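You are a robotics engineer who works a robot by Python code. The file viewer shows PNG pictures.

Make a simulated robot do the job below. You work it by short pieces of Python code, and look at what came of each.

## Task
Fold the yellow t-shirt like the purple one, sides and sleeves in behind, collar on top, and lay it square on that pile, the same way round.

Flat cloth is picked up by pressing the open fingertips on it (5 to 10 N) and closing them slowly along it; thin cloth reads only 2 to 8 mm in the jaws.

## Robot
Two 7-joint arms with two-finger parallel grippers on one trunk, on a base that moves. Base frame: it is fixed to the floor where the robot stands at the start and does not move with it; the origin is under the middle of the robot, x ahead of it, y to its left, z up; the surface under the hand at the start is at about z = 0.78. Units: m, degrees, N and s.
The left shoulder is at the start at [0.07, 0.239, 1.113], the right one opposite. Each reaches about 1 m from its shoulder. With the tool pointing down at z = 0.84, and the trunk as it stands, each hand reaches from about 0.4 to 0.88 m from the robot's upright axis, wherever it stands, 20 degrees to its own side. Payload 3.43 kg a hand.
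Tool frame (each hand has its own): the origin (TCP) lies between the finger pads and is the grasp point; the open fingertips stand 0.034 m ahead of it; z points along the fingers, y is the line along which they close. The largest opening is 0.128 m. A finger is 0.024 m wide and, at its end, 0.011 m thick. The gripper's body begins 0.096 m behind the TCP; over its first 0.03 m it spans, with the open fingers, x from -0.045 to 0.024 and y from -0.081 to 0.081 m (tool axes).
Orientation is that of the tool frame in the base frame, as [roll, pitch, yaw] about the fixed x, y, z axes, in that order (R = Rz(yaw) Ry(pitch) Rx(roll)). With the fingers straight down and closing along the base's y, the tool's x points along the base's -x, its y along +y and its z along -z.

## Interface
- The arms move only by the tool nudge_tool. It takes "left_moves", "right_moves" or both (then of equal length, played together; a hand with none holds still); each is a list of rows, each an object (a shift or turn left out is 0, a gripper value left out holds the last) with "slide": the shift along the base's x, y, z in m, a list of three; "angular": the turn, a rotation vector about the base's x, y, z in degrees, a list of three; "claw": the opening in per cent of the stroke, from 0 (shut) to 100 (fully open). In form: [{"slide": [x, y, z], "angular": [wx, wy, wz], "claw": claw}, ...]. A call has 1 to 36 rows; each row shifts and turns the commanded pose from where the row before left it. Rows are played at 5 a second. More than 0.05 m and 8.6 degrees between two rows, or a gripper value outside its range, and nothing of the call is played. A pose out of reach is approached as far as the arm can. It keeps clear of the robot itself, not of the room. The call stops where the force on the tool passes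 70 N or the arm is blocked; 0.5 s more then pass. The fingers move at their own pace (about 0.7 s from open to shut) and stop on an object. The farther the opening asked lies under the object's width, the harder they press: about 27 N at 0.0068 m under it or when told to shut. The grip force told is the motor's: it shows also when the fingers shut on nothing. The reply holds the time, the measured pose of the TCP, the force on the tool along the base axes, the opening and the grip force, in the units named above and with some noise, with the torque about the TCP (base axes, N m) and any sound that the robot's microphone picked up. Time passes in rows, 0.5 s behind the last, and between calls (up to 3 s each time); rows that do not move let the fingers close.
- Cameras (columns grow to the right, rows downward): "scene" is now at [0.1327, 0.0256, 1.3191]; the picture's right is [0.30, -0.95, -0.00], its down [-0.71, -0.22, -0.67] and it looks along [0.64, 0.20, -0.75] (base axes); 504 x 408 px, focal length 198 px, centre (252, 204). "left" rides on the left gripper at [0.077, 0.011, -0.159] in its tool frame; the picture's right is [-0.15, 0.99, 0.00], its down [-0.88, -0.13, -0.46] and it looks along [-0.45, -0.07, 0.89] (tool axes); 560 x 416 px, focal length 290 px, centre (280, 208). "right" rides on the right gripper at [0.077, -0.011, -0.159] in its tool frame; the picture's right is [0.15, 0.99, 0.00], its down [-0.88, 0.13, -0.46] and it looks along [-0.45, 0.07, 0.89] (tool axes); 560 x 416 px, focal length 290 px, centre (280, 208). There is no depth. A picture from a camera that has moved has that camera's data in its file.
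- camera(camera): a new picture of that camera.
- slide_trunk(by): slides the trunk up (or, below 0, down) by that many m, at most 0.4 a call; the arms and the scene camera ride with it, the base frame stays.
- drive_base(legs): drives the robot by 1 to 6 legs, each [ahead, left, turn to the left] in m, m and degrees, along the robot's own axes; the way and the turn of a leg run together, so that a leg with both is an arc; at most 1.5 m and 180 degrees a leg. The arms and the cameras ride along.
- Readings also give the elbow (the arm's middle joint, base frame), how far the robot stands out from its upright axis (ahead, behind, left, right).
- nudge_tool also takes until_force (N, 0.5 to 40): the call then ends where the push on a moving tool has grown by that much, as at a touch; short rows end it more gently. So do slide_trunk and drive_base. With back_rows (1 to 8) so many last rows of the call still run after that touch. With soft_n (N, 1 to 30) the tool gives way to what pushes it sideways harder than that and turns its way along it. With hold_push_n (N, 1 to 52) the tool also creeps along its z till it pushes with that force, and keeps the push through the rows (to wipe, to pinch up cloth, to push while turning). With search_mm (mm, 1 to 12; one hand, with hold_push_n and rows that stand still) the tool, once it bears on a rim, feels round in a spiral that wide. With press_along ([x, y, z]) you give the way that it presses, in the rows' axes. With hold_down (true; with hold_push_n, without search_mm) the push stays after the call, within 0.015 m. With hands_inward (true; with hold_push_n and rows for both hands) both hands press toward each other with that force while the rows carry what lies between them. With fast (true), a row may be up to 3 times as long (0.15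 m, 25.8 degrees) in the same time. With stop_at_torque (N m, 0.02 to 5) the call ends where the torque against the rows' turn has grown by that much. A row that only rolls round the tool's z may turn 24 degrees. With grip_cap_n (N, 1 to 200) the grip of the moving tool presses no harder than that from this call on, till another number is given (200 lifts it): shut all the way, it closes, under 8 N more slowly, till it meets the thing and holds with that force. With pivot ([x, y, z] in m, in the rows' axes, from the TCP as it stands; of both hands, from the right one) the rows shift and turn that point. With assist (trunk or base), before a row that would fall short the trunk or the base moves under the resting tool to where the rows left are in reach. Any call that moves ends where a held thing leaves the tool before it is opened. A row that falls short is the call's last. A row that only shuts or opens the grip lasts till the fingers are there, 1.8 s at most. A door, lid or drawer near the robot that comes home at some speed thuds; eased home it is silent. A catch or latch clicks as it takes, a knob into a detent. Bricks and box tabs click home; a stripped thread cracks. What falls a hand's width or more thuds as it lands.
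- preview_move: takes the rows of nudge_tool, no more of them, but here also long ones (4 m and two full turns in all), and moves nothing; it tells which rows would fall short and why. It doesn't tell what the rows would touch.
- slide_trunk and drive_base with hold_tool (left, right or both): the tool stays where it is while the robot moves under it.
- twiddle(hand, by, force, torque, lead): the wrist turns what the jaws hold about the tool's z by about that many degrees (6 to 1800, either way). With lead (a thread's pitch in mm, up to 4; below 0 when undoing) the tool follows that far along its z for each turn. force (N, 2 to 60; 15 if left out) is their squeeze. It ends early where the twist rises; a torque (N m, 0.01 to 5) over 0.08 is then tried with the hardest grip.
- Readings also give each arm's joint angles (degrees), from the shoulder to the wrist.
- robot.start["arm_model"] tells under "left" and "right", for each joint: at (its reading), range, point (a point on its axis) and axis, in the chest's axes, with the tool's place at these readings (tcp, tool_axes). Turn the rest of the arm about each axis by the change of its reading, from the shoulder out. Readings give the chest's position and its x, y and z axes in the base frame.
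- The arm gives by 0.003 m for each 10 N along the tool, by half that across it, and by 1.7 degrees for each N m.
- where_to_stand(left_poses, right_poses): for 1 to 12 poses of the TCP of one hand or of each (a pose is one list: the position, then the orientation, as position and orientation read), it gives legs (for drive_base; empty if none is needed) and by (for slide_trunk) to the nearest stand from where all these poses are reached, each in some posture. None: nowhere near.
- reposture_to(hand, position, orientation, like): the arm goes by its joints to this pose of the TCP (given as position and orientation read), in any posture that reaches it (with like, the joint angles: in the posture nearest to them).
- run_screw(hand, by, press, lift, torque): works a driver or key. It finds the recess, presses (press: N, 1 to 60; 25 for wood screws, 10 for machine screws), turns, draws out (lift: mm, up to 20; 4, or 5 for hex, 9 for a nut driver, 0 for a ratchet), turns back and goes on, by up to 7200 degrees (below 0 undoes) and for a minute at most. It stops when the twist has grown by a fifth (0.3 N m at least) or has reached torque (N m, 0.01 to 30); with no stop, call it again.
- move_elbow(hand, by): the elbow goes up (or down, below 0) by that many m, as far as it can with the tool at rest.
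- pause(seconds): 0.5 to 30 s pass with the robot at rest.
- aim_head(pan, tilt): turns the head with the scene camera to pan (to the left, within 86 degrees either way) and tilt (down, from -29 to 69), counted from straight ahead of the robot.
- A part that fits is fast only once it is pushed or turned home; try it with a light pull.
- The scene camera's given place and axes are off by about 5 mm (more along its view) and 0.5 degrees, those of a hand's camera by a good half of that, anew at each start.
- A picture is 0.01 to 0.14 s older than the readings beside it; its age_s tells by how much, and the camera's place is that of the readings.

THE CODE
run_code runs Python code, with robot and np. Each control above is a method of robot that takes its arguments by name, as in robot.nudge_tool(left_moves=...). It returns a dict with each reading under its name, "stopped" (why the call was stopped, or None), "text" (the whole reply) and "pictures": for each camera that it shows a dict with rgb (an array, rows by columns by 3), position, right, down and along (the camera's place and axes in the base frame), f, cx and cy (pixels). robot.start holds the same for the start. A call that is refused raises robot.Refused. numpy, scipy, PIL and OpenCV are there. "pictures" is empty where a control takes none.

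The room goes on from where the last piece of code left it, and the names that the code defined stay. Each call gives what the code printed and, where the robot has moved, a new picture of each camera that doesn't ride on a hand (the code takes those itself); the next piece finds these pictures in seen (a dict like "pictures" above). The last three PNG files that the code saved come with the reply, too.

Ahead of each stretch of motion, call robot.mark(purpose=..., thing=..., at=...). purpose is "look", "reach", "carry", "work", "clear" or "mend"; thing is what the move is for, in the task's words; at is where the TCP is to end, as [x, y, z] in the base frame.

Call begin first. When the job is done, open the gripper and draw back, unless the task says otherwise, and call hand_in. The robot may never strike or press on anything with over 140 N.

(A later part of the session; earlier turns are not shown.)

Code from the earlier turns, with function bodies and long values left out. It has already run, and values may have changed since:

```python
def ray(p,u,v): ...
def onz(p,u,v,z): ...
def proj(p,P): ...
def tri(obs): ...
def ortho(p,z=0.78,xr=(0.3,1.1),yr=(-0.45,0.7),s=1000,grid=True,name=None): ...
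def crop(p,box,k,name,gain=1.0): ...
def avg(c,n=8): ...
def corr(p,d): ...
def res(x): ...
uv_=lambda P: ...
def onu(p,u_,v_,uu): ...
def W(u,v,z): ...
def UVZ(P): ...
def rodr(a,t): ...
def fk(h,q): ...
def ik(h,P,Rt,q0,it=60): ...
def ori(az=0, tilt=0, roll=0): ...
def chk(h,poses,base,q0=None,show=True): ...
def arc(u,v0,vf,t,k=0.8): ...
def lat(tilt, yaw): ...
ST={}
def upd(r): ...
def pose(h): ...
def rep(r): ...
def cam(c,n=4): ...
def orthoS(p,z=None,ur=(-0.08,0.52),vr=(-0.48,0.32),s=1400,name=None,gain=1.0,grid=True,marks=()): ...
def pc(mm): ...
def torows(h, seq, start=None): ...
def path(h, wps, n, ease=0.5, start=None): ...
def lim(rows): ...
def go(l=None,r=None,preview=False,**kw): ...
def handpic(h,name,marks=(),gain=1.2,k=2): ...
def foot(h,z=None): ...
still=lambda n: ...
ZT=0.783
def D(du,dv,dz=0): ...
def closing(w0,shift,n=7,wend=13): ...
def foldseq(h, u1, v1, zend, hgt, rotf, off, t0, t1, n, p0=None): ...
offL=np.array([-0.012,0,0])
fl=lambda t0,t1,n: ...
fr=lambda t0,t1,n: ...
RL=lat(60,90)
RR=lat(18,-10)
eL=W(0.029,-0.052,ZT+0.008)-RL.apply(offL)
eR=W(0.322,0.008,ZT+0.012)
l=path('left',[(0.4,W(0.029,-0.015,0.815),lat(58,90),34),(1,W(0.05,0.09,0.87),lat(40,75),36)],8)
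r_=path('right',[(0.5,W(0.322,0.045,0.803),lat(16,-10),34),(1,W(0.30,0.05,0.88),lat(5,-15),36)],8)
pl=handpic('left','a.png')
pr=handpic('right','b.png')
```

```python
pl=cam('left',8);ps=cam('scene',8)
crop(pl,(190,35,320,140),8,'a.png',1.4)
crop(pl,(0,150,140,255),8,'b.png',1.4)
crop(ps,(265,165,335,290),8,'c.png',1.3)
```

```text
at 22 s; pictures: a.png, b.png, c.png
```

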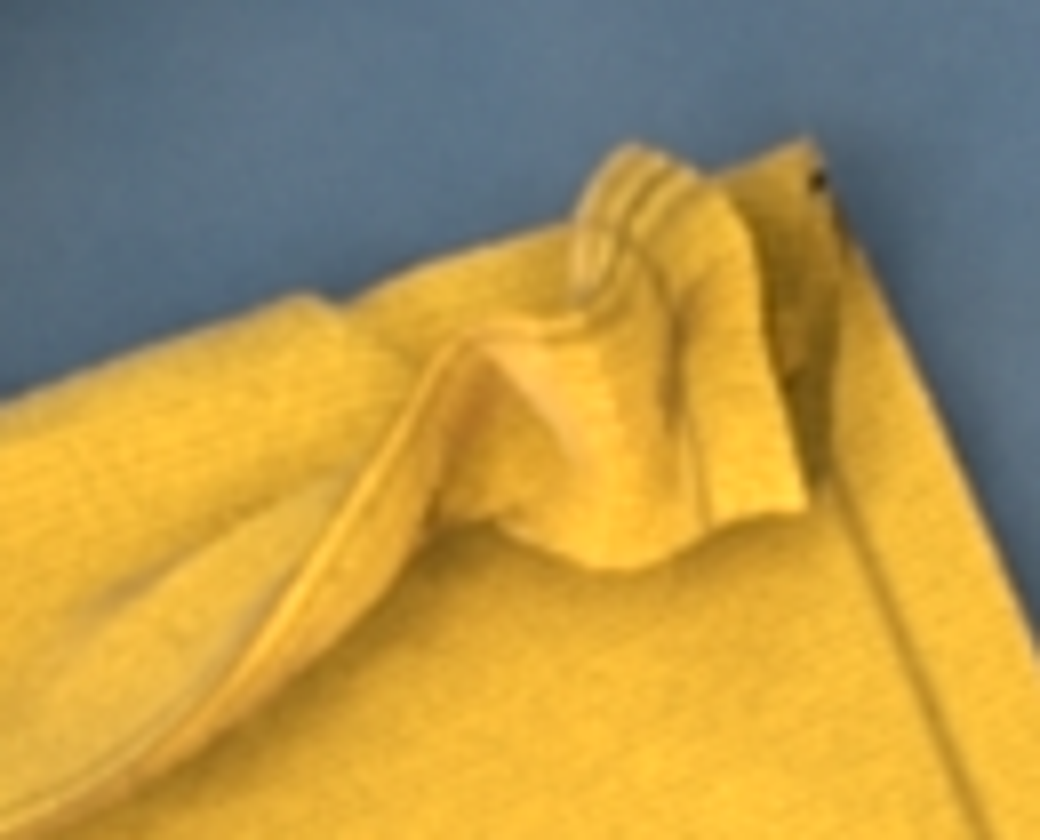

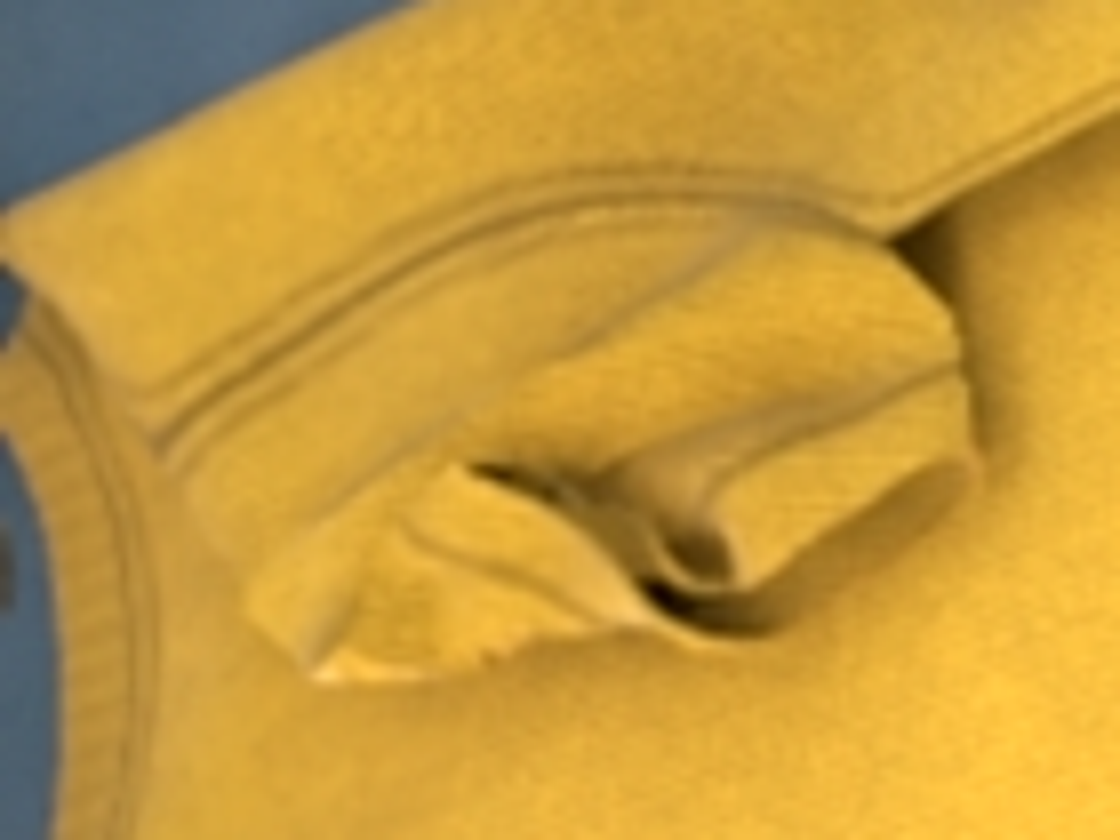

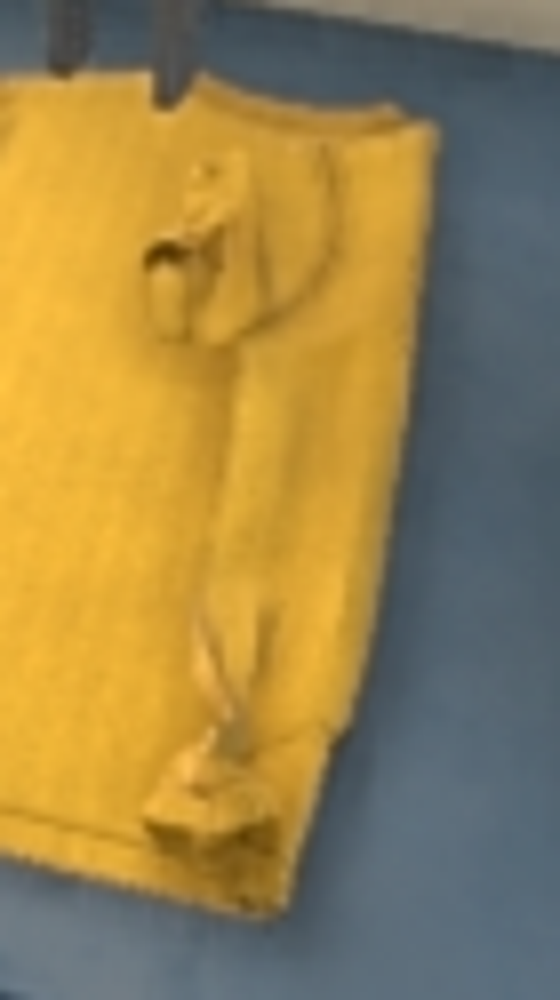

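```python
pr=cam('right',8)
for nm,a in [('hem top',(635,145)),('hem c',(745,225)),('hem base',(805,510)),('hem base2',(620,565)),('edge kink',(470,340)),('foldend',(808,142))]:
    u_,v_=190+a[0]/8,35+a[1]/8
    print(nm,[(z,UVZ(onz(pl,u_,v_,z))[:2].round(3).tolist(),((proj(ps,onz(pl,u_,v_,z))-[265,165])*8).round().tolist()) for z in (0.787,0.795,0.805,0.815,0.825)])
for nm,a in [('cuff tip',(455,465)),('cuff b',(315,678)),('cuff c',(640,620)),('cuff d',(975,460))]:
    u_,v_=a[0]/8,150+a[1]/8
    print(nm,[(z,UVZ(onz(pl,u_,v_,z))[:2].round(3).tolist(),((proj(ps,onz(pl,u_,v_,z))-[265,165])*8).round().tolist(),(proj(pr,onz(pl,u_,v_,z))*2).round().tolist()) for z in (0.787,0.795,0.805)])
orthoS(pl,name='a.png',ur=(-0.06,0.46),vr=(-0.15,0.2),s=2000,gain=1.2,z=0.787)
crop(pr,(170,60,310,260),5,'b.png',1.0)
```

```text
hem top [(0.787, [0.025, -0.087], [334.0, 863.0]), (0.795, [0.025, -0.08], [318.0, 848.0]), (0.805, [0.025, -0.071], [297.0, 829.0]), (0.815, [0.024, -0.062], [276.0, 810.0]), (0.825, [0.024, -0.053], [254.0, 791.0])]
hem c [(0.787, [0.015, -0.067], [273.0, 874.0]), (0.795, [0.015, -0.06], [258.0, 860.0]), (0.805, [0.015, -0.052], [238.0, 840.0]), (0.815, [0.016, -0.044], [219.0, 821.0]), (0.825, [0.016, -0.036], [199.0, 801.0])]
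hem base [(0.787, [0.022, -0.023], [149.0, 823.0]), (0.795, [0.021, -0.018], [136.0, 809.0]), (0.805, [0.021, -0.011], [121.0, 792.0]), (0.815, [0.021, -0.004], [105.0, 774.0]), (0.825, [0.021, 0.002], [88.0, 756.0])]
hem base2 [(0.787, [0.047, -0.027], [173.0, 760.0]), (0.795, [0.046, -0.022], [161.0, 748.0]), (0.805, [0.045, -0.015], [145.0, 733.0]), (0.815, [0.044, -0.008], [128.0, 717.0]), (0.825, [0.043, -0.002], [112.0, 701.0])]
edge kink [(0.787, [0.056, -0.07], [296.0, 769.0]), (0.795, [0.055, -0.063], [281.0, 756.0]), (0.805, [0.054, -0.055], [262.0, 741.0]), (0.815, [0.052, -0.047], [242.0, 725.0]), (0.825, [0.051, -0.038], [222.0, 708.0])]
foldend [(0.787, [0.003, -0.074], [291.0, 914.0]), (0.795, [0.004, -0.068], [275.0, 898.0]), (0.805, [0.004, -0.059], [255.0, 878.0]), (0.815, [0.005, -0.051], [234.0, 857.0]), (0.825, [0.005, -0.042], [214.0, 835.0])]
cuff tip [(0.787, [0.341, -0.021], [265.0, 208.0], [456.0, 374.0]), (0.795, [0.331, -0.016], [254.0, 207.0], [458.0, 364.0]), (0.805, [0.32, -0.01], [240.0, 206.0], [461.0, 349.0])]
cuff b [(0.787, [0.372, 0.003], [225.0, 155.0], [508.0, 423.0]), (0.795, [0.362, 0.007], [215.0, 155.0], [510.0, 413.0]), (0.805, [0.349, 0.013], [202.0, 155.0], [514.0, 399.0])]
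cuff c [(0.787, [0.31, 0.016], [177.0, 236.0], [514.0, 316.0]), (0.795, [0.302, 0.02], [167.0, 234.0], [517.0, 304.0]), (0.805, [0.291, 0.025], [155.0, 233.0], [521.0, 287.0])]
cuff d [(0.787, [0.248, 0.014], [158.0, 332.0], [489.0, 188.0]), (0.795, [0.242, 0.018], [148.0, 329.0], [492.0, 173.0]), (0.805, [0.233, 0.024], [135.0, 325.0], [497.0, 153.0])]
at 22 s; pictures: a.png, b.png
```

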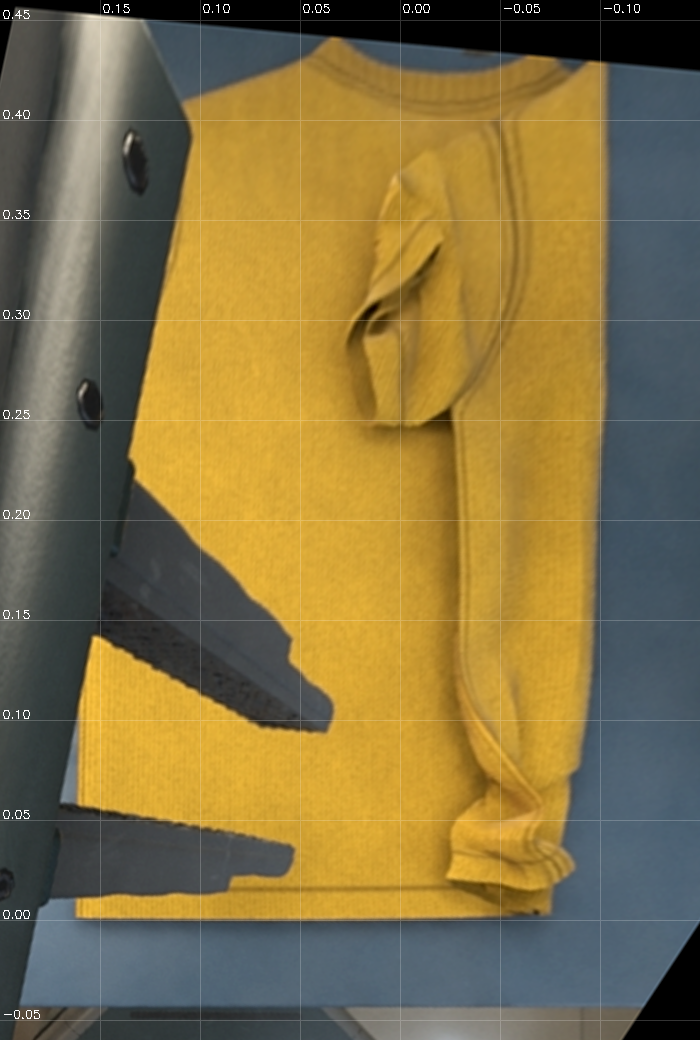

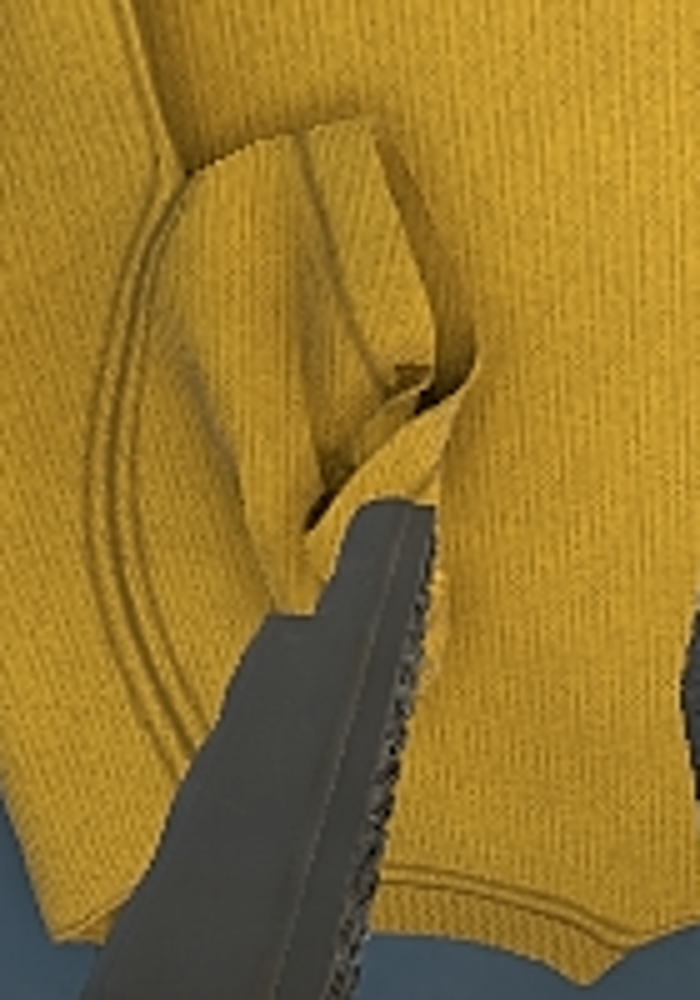

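```python
robot.mark(purpose='mend',thing='turned-back cuff and hem corner of the yellow t-shirt',at=W(0.333,-0.04,0.82).tolist())
RB=lat(30,90);RS_=lat(-6,0)
l=path('left',[(0.55,W(0.032,-0.075,0.862),lat(32,88),18),(0.78,W(0.03,-0.105,0.835),RB,14),(1,W(0.03,-0.10,0.800),RB,14)],12)
r_=path('right',[(0.6,W(0.328,-0.036,0.835),RS_,13),(1,W(0.333,-0.042,0.793),RS_,0)],12)
x=go(l,r_)
x=rep(robot.nudge_tool(right_moves=still(4),hold_push_n=4))
pl=handpic('left','a.png');pr=handpic('right','b.png')
```

```text
{'left_moves': (np.float64(0.03), np.float64(2.9)), 'right_moves': (np.float64(0.019), np.float64(3.2))}
t 25.5 stopped: None
  left tip [ 0.0305 -0.1002  0.8002] F [-1.5, 0.2, 0.3] w 0.0156 0.0 q [  99   22 -115  134 -117   42   33] elb [0.529, 0.515, 1.162]
  right tip [ 0.3336 -0.0429  0.7934] F [0.7, 0.3, 0.8] w 0.0 21.2 q [  88   13  -94   73  -88   80 -122] elb [0.633, -0.153, 1.096]
t 26.8 stopped: None
  left tip [ 0.0305 -0.0995  0.8005] F [-1.5, 0.2, 0.3] w 0.0156 0.1 q [  99   22 -115  134 -117   42   33] elb [0.528, 0.516, 1.162]
  right tip [ 0.3335 -0.0416  0.7874] F [0.4, 0.2, 0.3] w 0.0 21.6 q [  88   13  -94   72  -88   80 -122] elb [0.633, -0.151, 1.093]
at 27 s; pictures: scene, a.png, b.png
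```

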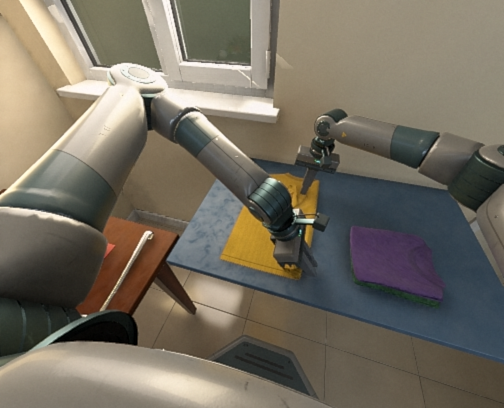

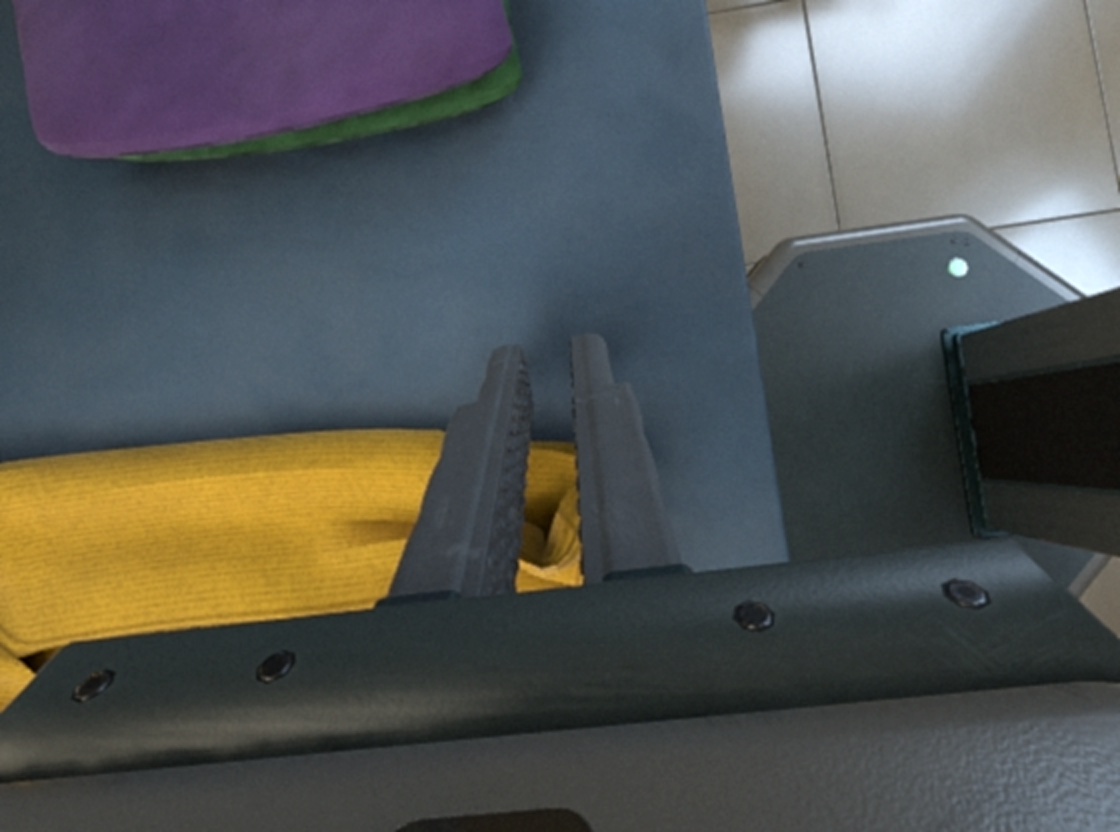

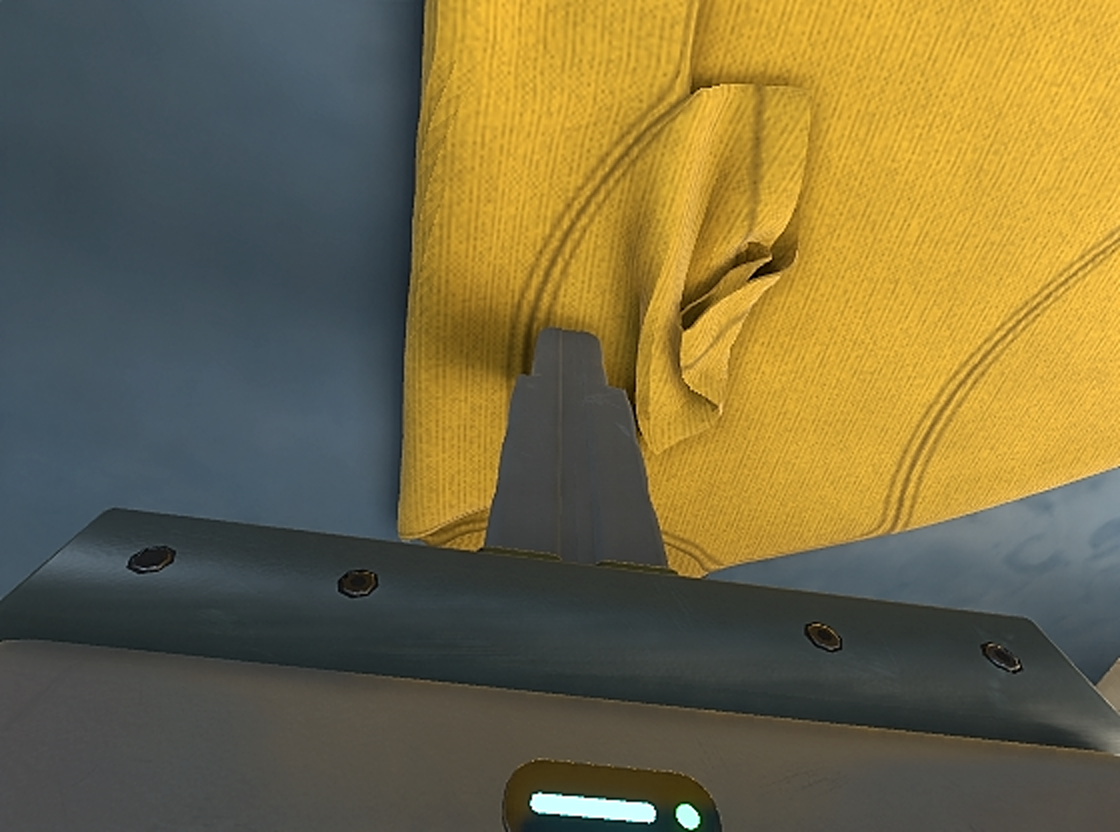

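```python
x=rep(robot.nudge_tool(right_moves=still(4),hold_push_n=4))
if ST['right_contact_force'][2]>2:
    yv=RS_.apply([0,1,0]);n=12
    ws=np.linspace(0,115,n+1)
    rr=[{'slide':(yv*(ws[i+1]-ws[i])/2000).tolist(),'claw':pc(ws[i])} for i in range(n)]+[{'slide':[0,0,0],'claw':pc(115)}]
    l=path('left',[(0.3,W(0.03,-0.06,0.7995),RB,None),(0.7,W(0.028,0.0,0.798),RB,None),(1,W(0.026,0.045,0.798),RB,None)],n+1,ease=0.3)
    x=rep(robot.nudge_tool(left_moves=torows('left',l),right_moves=rr))
    pl=handpic('left','a.png');pr=handpic('right','b.png');orthoS(cam('scene'),name='c.png',gain=1.2)
```

```text
t 27.7 stopped: None
  left tip [ 0.0302 -0.0996  0.8007] F [-1.5, 0.3, 0.4] w 0.0156 0.1 q [  99   22 -115  134 -117   42   33] elb [0.528, 0.516, 1.162]
  right tip [ 0.3335 -0.0412  0.7849] F [-0.2, -0.5, 3.3] w 0.0 20.8 q [  87   13  -95   72  -88   79 -122] elb [0.633, -0.15, 1.091]
t 30.9 stopped: None
  left tip [0.0257 0.0461 0.7977] F [-1.2, -0.4, -0.1] w 0.0126 0.0 q [ 104   44 -126  142 -110   37   12] elb [0.422, 0.653, 1.176]
  right tip [0.3328 0.0158 0.7905] F [0.9, -1.5, 3.1] w 0.1151 0.2 q [  88    6  -94   67  -88   80 -120] elb [0.631, -0.098, 1.093]
at 31 s; pictures: scene, a.png, b.png, c.png
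```

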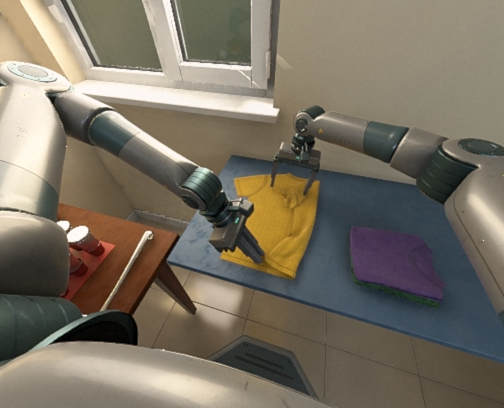

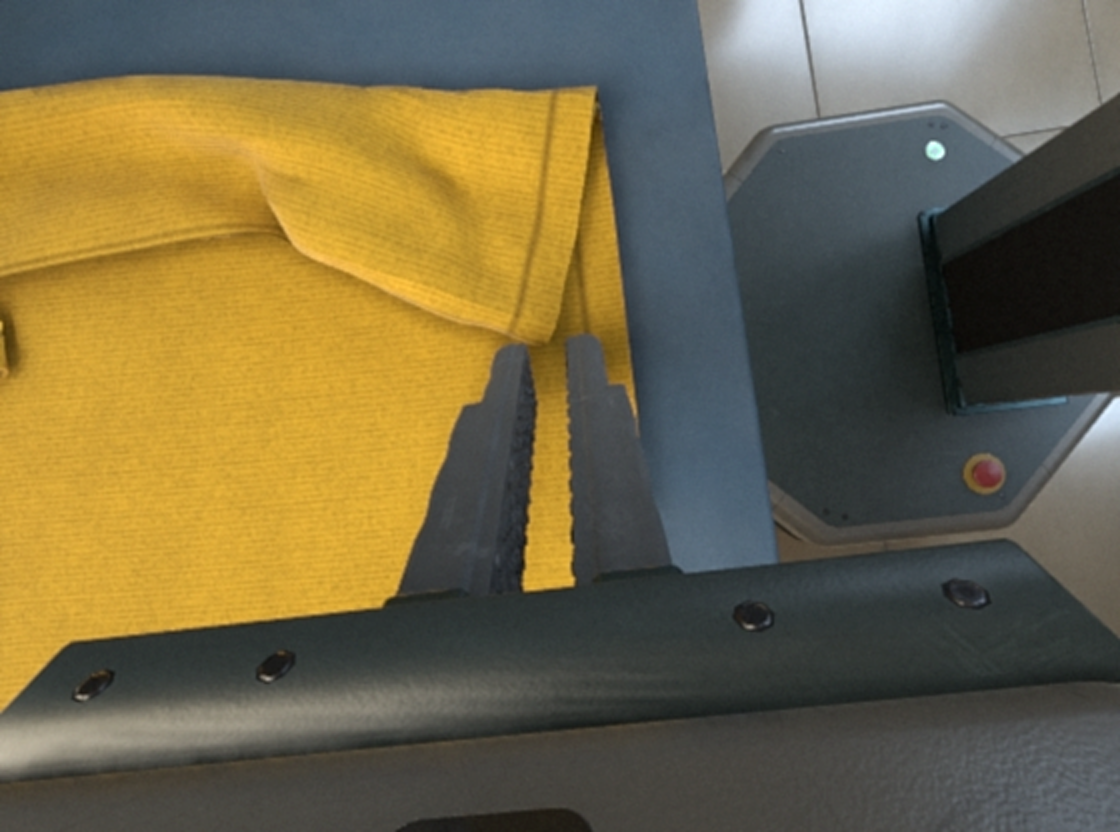

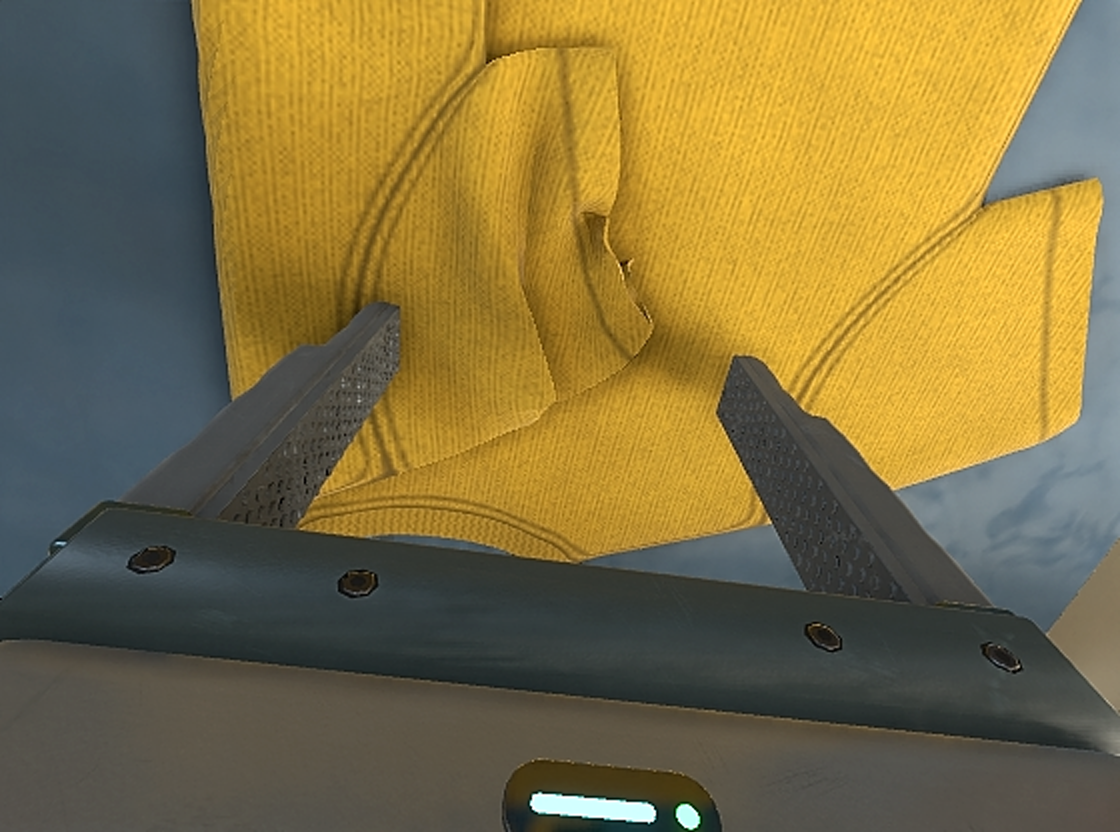

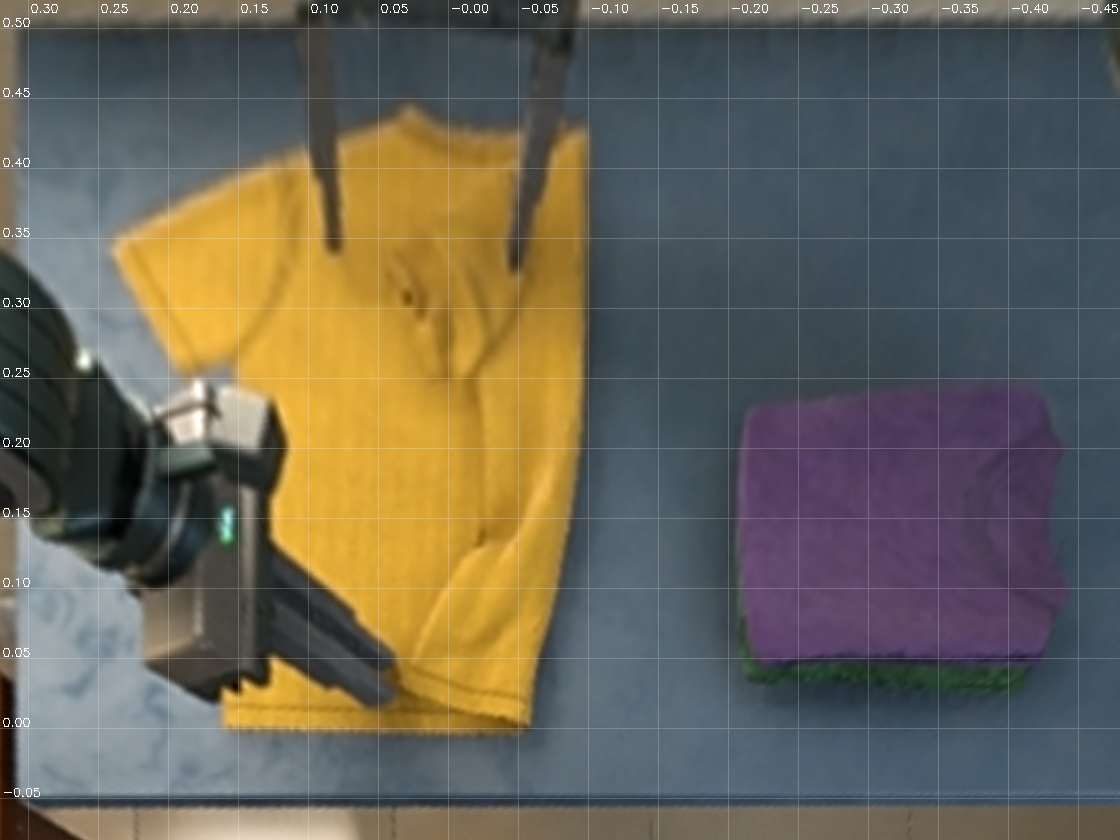

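```python
RP=lat(25,90);RD_=lat(-15,-90)
pinP=W(0.045,0.105,0.7865)-RP.apply(offL)
offRr=np.array([-0.012,0,0])
drP=W(0.048,-0.014,0.790)-RD_.apply(offRr)
l=path('left',[(0.4,W(0.035,0.08,0.812),lat(28,90),14),(0.7,pinP+[0,0,0.008],RP,14),(1,pinP,RP,14)],18)
r_=path('right',[(0.2,W(0.325,0.012,0.835),lat(-7,-10),100),(0.7,W(0.085,-0.02,0.86),lat(-14,-75),30),(1,drP,RD_,16)],18)
robot.mark(purpose='mend',thing='right fold at the hem of the yellow t-shirt',at=W(0.048,-0.07,0.82).tolist())
x=go(l,r_,preview=True)
if 'every row' in x['text']:
    x=go(l,r_)
    pl=handpic('left','a.png');pr=handpic('right','b.png',foot('right',0.785));orthoS(pr,name='c.png',ur=(-0.06,0.3),vr=(-0.15,0.2),s=2500,gain=1.2,z=0.786)
```

```text
{'left_moves': (np.float64(0.006), np.float64(0.7)), 'right_moves': (np.float64(0.046), np.float64(9.1))}
every row is in reach
{'left_moves': (np.float64(0.006), np.float64(0.7)), 'right_moves': (np.float64(0.046), np.float64(9.1))}
Traceback (most recent call last):
  File "code22", line 11, in <module>
    x=go(l,r_)
  File "code9", line 36, in go
    return rep(robot.nudge_tool(**a,**kw))
               ~~~~~~~~~~~~~~~~^^^^^^^^^^
Refused: row 8 steps farther than a row can; nothing moved
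at 31 s; pictures: scene
```

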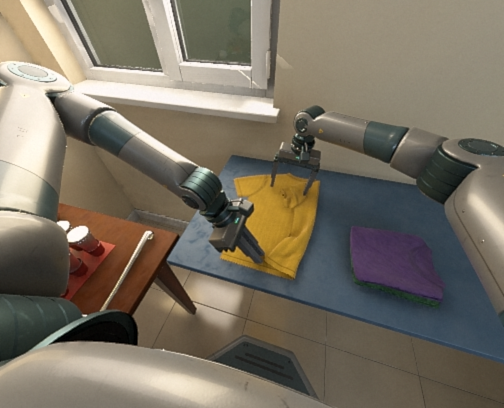

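```python
l=path('left',[(0.4,W(0.035,0.08,0.812),lat(28,90),14),(0.7,pinP+[0,0,0.008],RP,14),(1,pinP,RP,14)],21)
r_=path('right',[(0.2,W(0.325,0.012,0.835),lat(-7,-10),100),(0.7,W(0.085,-0.02,0.86),lat(-14,-75),30),(1,drP,RD_,16)],21)
x=go(l,r_)
pl=handpic('left','a.png');pr=handpic('right','b.png',foot('right',0.785));orthoS(pr,name='c.png',ur=(-0.06,0.3),vr=(-0.15,0.2),s=2500,gain=1.2,z=0.786)
```

```text
{'left_moves': (np.float64(0.005), np.float64(0.6)), 'right_moves': (np.float64(0.039), np.float64(7.8))}
t 35.8 stopped: None
  left tip [0.0453 0.094  0.7911] F [-1.6, 0.2, 0.9] w 0.0126 0.0 q [ 105   50 -124  139 -101   43   -1] elb [0.391, 0.679, 1.171]
  right tip [ 0.0476 -0.0022  0.7919] F [0.8, 0.9, 0.5] w 0.0162 0.0 q [  86   22  -97  130 -103   72   19] elb [0.626, -0.215, 1.082]
at 36 s; pictures: scene, a.png, b.png, c.png
```

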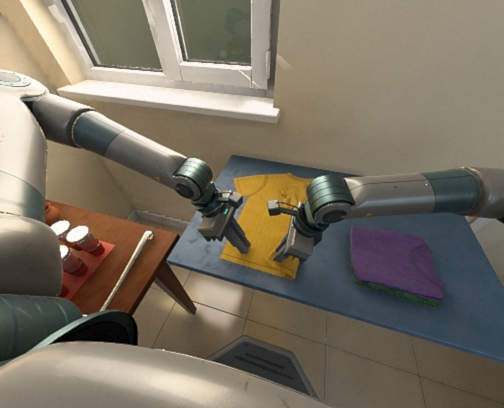

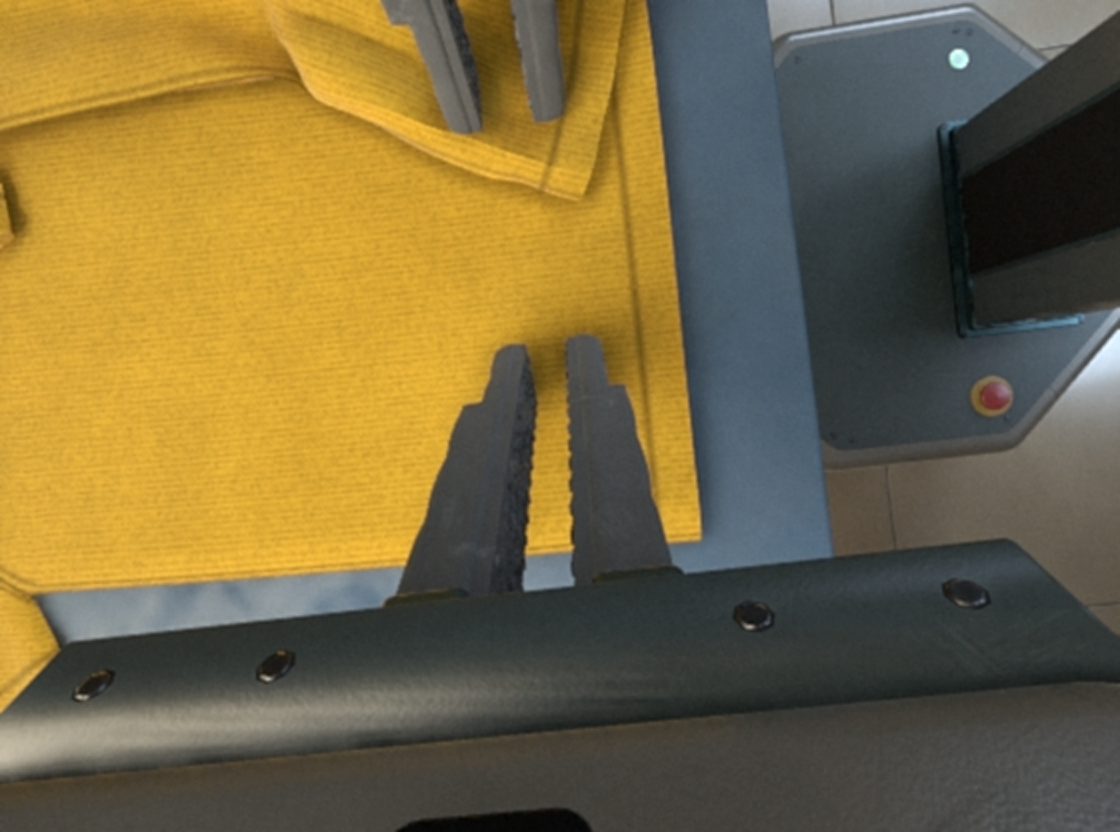

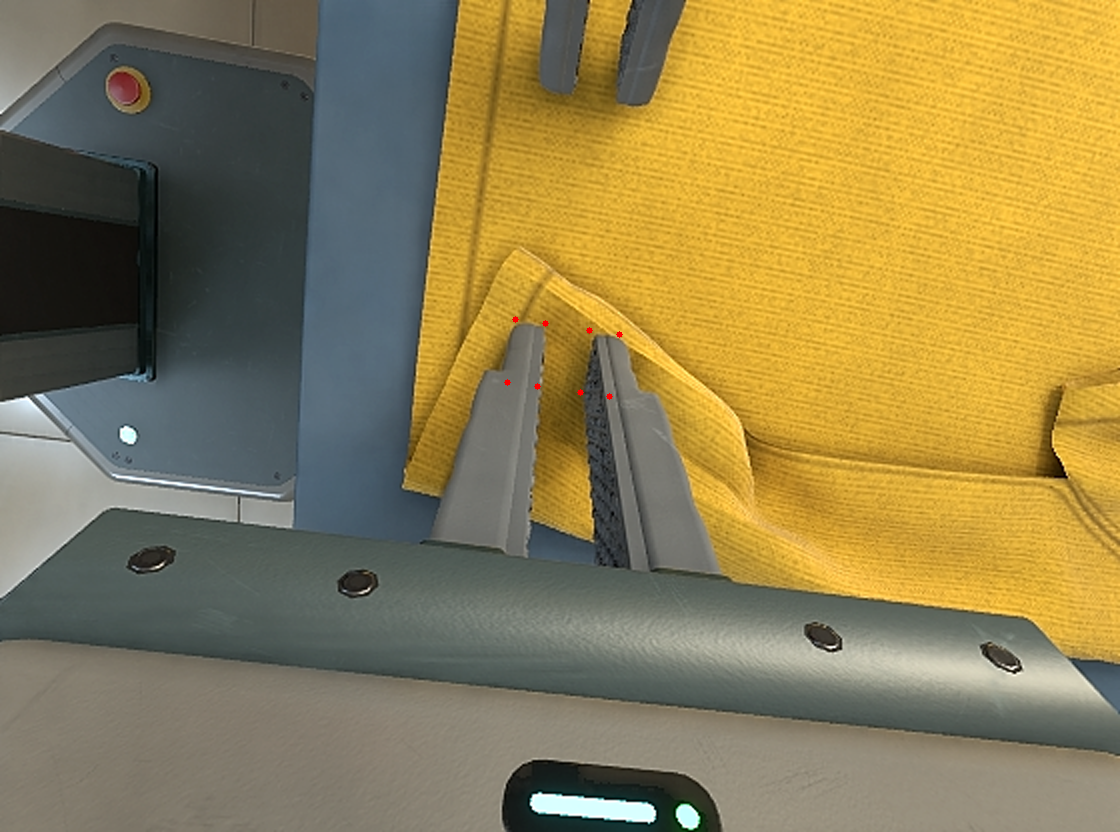

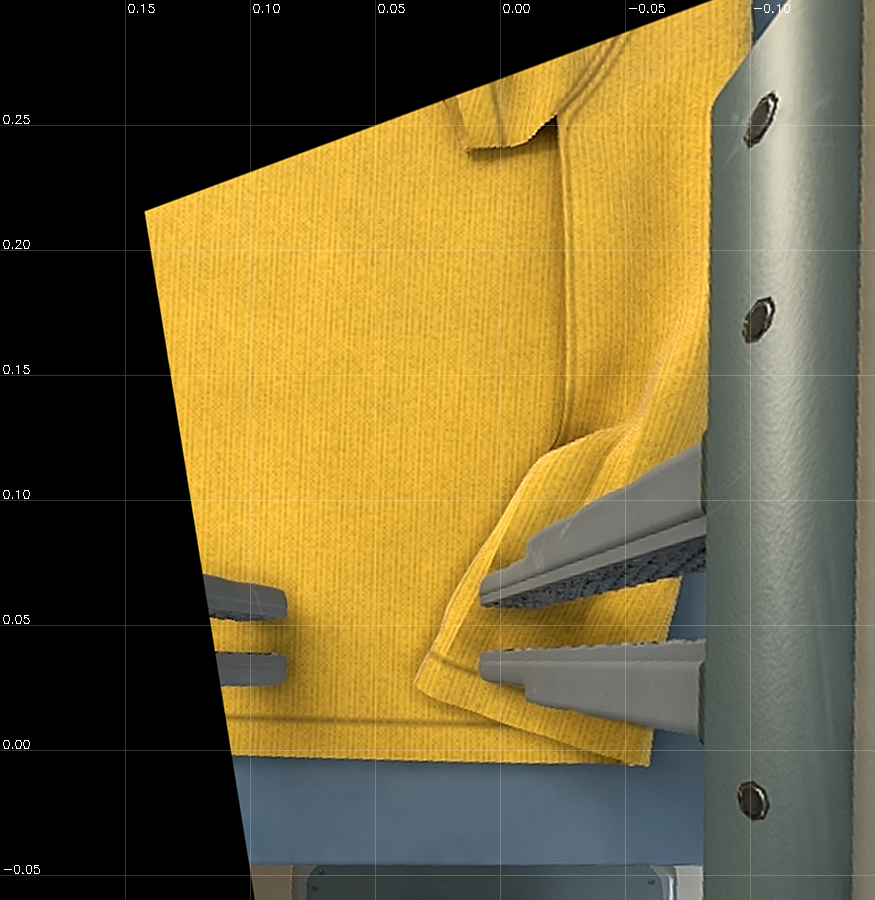

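```python
x=rep(robot.nudge_tool(left_moves=still(5),hold_push_n=5,press_along=[0,0,-1],hold_down=True))
n=9
rows=still(4)+[{'slide':(D(-0.016,-0.050)/n).tolist()} for i in range(n)]
x=rep(robot.nudge_tool(right_moves=[{'slide':[0,0,-0.003]}]+rows,hold_push_n=2,press_along=[0,0,-1]))
pl=handpic('left','a.png');pr=handpic('right','b.png');orthoS(pl,name='c.png',ur=(-0.06,0.3),vr=(-0.15,0.2),s=2500,gain=1.2,z=0.786)
```

```text
t 36.9 stopped: None
  left tip [0.0455 0.0939 0.7872] F [-0.9, -0.4, 4.2] w 0.0126 0.1 q [ 104   50 -125  139 -102   43   -1] elb [0.391, 0.679, 1.168]
  right tip [ 0.0478 -0.0024  0.7922] F [0.7, 0.6, 0.6] w 0.0162 0.0 q [  86   22  -96  130 -104   72   19] elb [0.626, -0.215, 1.082]
t 40.2 stopped: None
  left tip [0.0455 0.0938 0.7871] F [-0.9, -0.8, 5.7] w 0.0125 0.0 q [ 104   50 -125  139 -102   42   -1] elb [0.391, 0.68, 1.167]
  right tip [ 0.0318 -0.052   0.7871] F [1.2, 1.9, 2.0] w 0.0162 0.0 q [  85   29  -97  136 -105   72   18] elb [0.613, -0.268, 1.076]
at 40 s; pictures: scene, a.png, b.png, c.png
```

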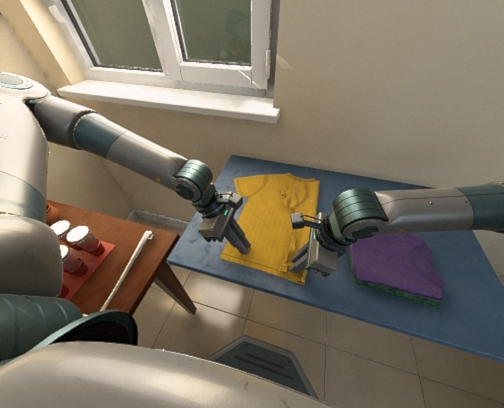

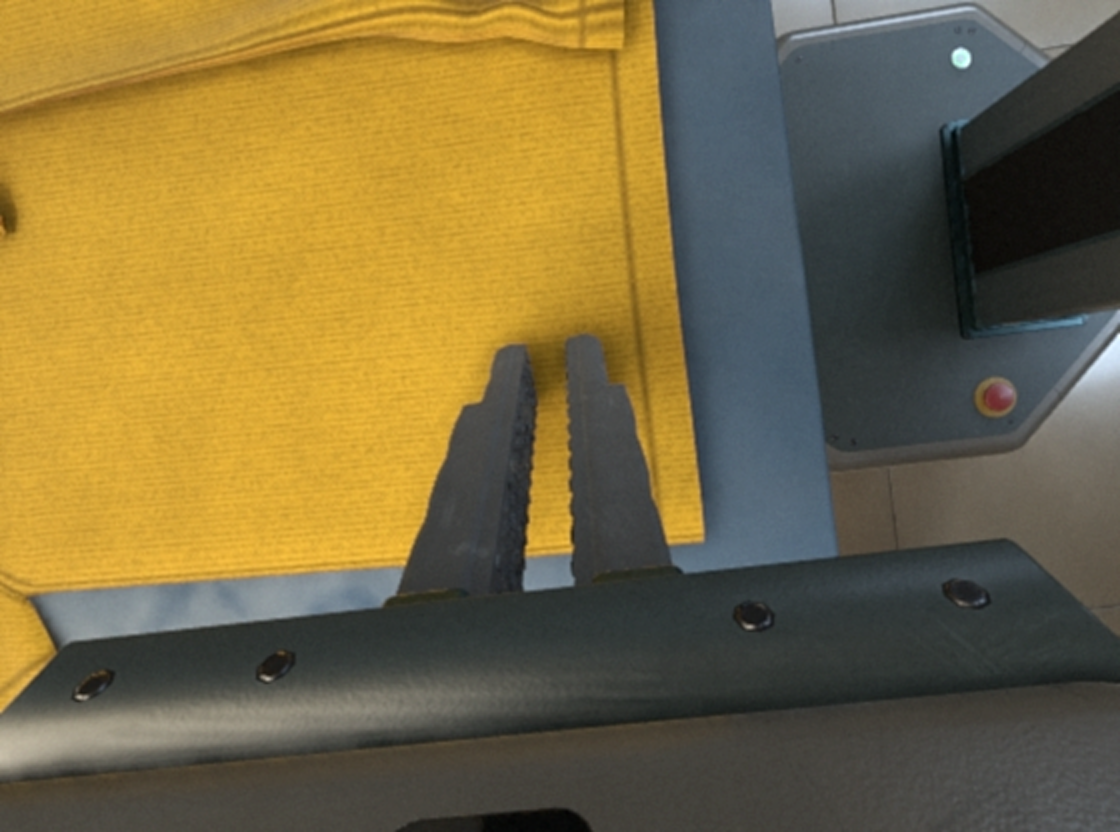

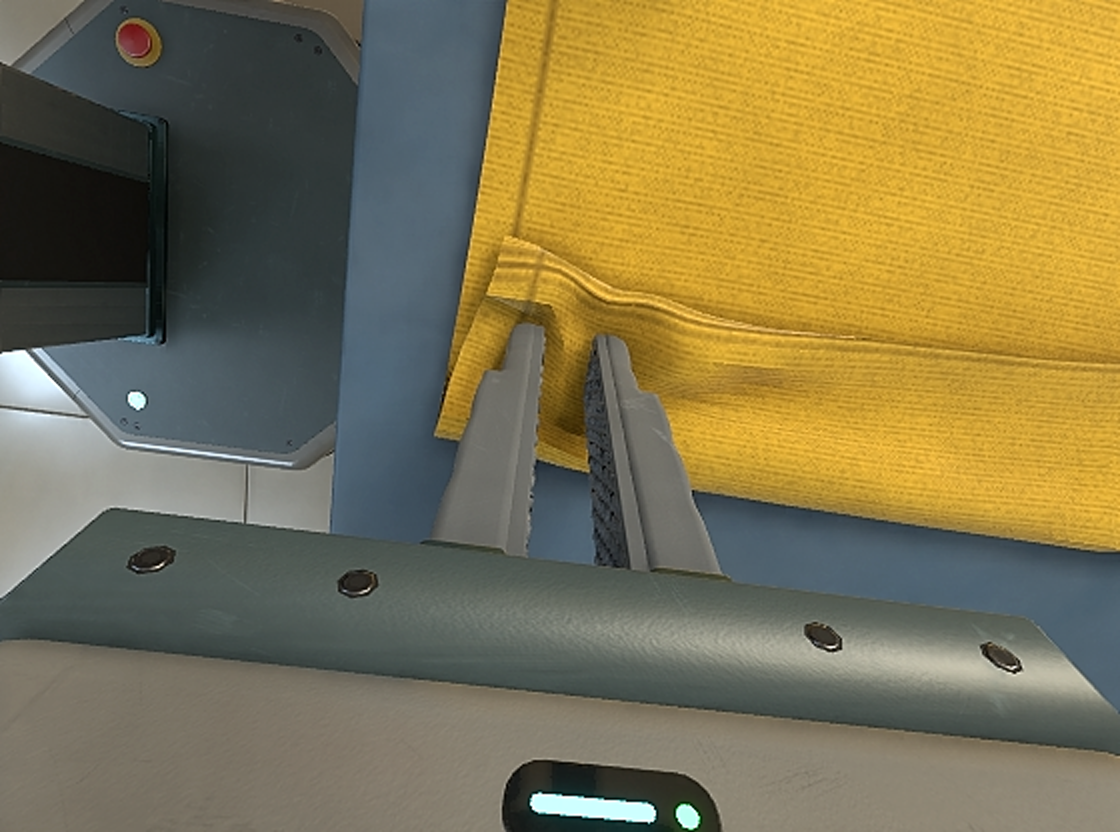

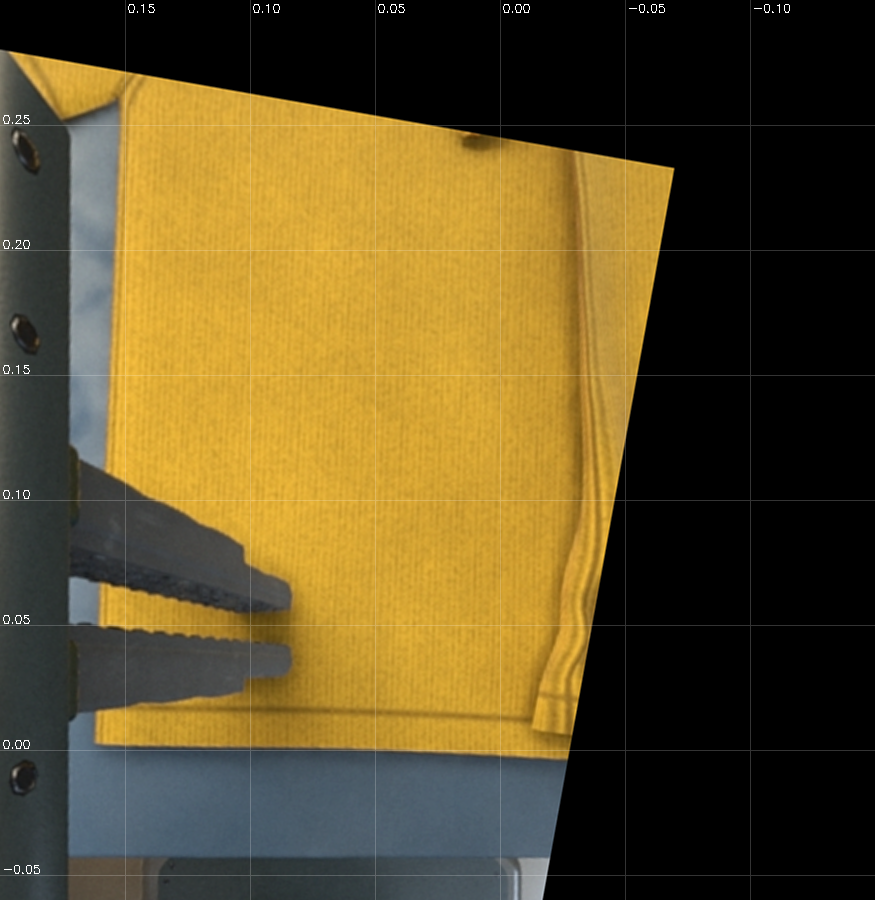

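```python
orthoS(pr,name='a.png',ur=(-0.06,0.3),vr=(-0.15,0.2),s=2500,gain=1.2,z=0.786)
orthoS(cam('scene'),name='b.png',gain=1.2)
def T(p,r,w=None): return (p,r,w)
# (a) right at hem, left at cuff
for pre in (35,25):
    rs=[T(W(0.03,-0.04,0.83),lat(-15,-90)),T(W(0.03,0.06,0.83),lat(5,-90)),T(W(0.028,0.145,0.80),lat(pre,-90)),T(W(0.03,0.09,0.84),lat(-15,-90)),T(W(0.03,0.035,0.80),lat(-62,-90))]
    ls=[T(W(0.12,0.17,0.86),lat(15,60)),T(W(0.28,0.21,0.85),lat(0,10)),T(W(0.34,0.21,0.79),lat(0,-15)),T(W(0.335,0.07,0.89),lat(-10,0)),T(W(0.33,-0.06,0.795),lat(-25,10))]
    print('a',pre);go(ls,rs,preview=True)
ls=[T(W(0.04,0.12,0.82),lat(35,90)),T(W(0.03,0.14,0.82),lat(45,90)),T(W(0.028,0.145,0.80),lat(45,90)),T(W(0.03,0.09,0.84),lat(0,90)),T(W(0.03,0.035,0.80),lat(-45,90))]
rs=[T(W(0.12,-0.04,0.86),lat(-15,-60)),T(W(0.28,0.12,0.85),ori(0,15,-15)),T(W(0.34,0.21,0.79),ori(-15,20,0)),T(W(0.335,0.07,0.89),lat(-25,0)),T(W(0.33,-0.06,0.795),lat(-52,10))]
print('b');go(ls,rs,preview=True)
```

```text
a 35
{'left_moves': (np.float64(0.177), np.float64(52.1)), 'right_moves': (np.float64(0.112), np.float64(50.0))}
right hand would fall short: row 3 (row 3: joint 2, 6 at its end (1 is at the shoulder); short by 0.022 m and 6.0 degrees; another posture of the arm reaches the last pose; with assist the robot looks for a place from which the rows are in reach)
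a 25
{'left_moves': (np.float64(0.177), np.float64(52.1)), 'right_moves': (np.float64(0.112), np.float64(47.0))}
every row is in reach
b
{'left_moves': (np.float64(0.094), np.float64(45.0)), 'right_moves': (np.float64(0.227), np.float64(51.3))}
right hand would fall short: row 3 (row 3: joint 2 at its end (1 is at the shoulder); short by 0.012 m and 1.0 degrees; another posture of the arm reaches the last pose; with assist the robot looks for a place from which the rows are in reach)
at 40 s; pictures: scene, a.png, b.png
```

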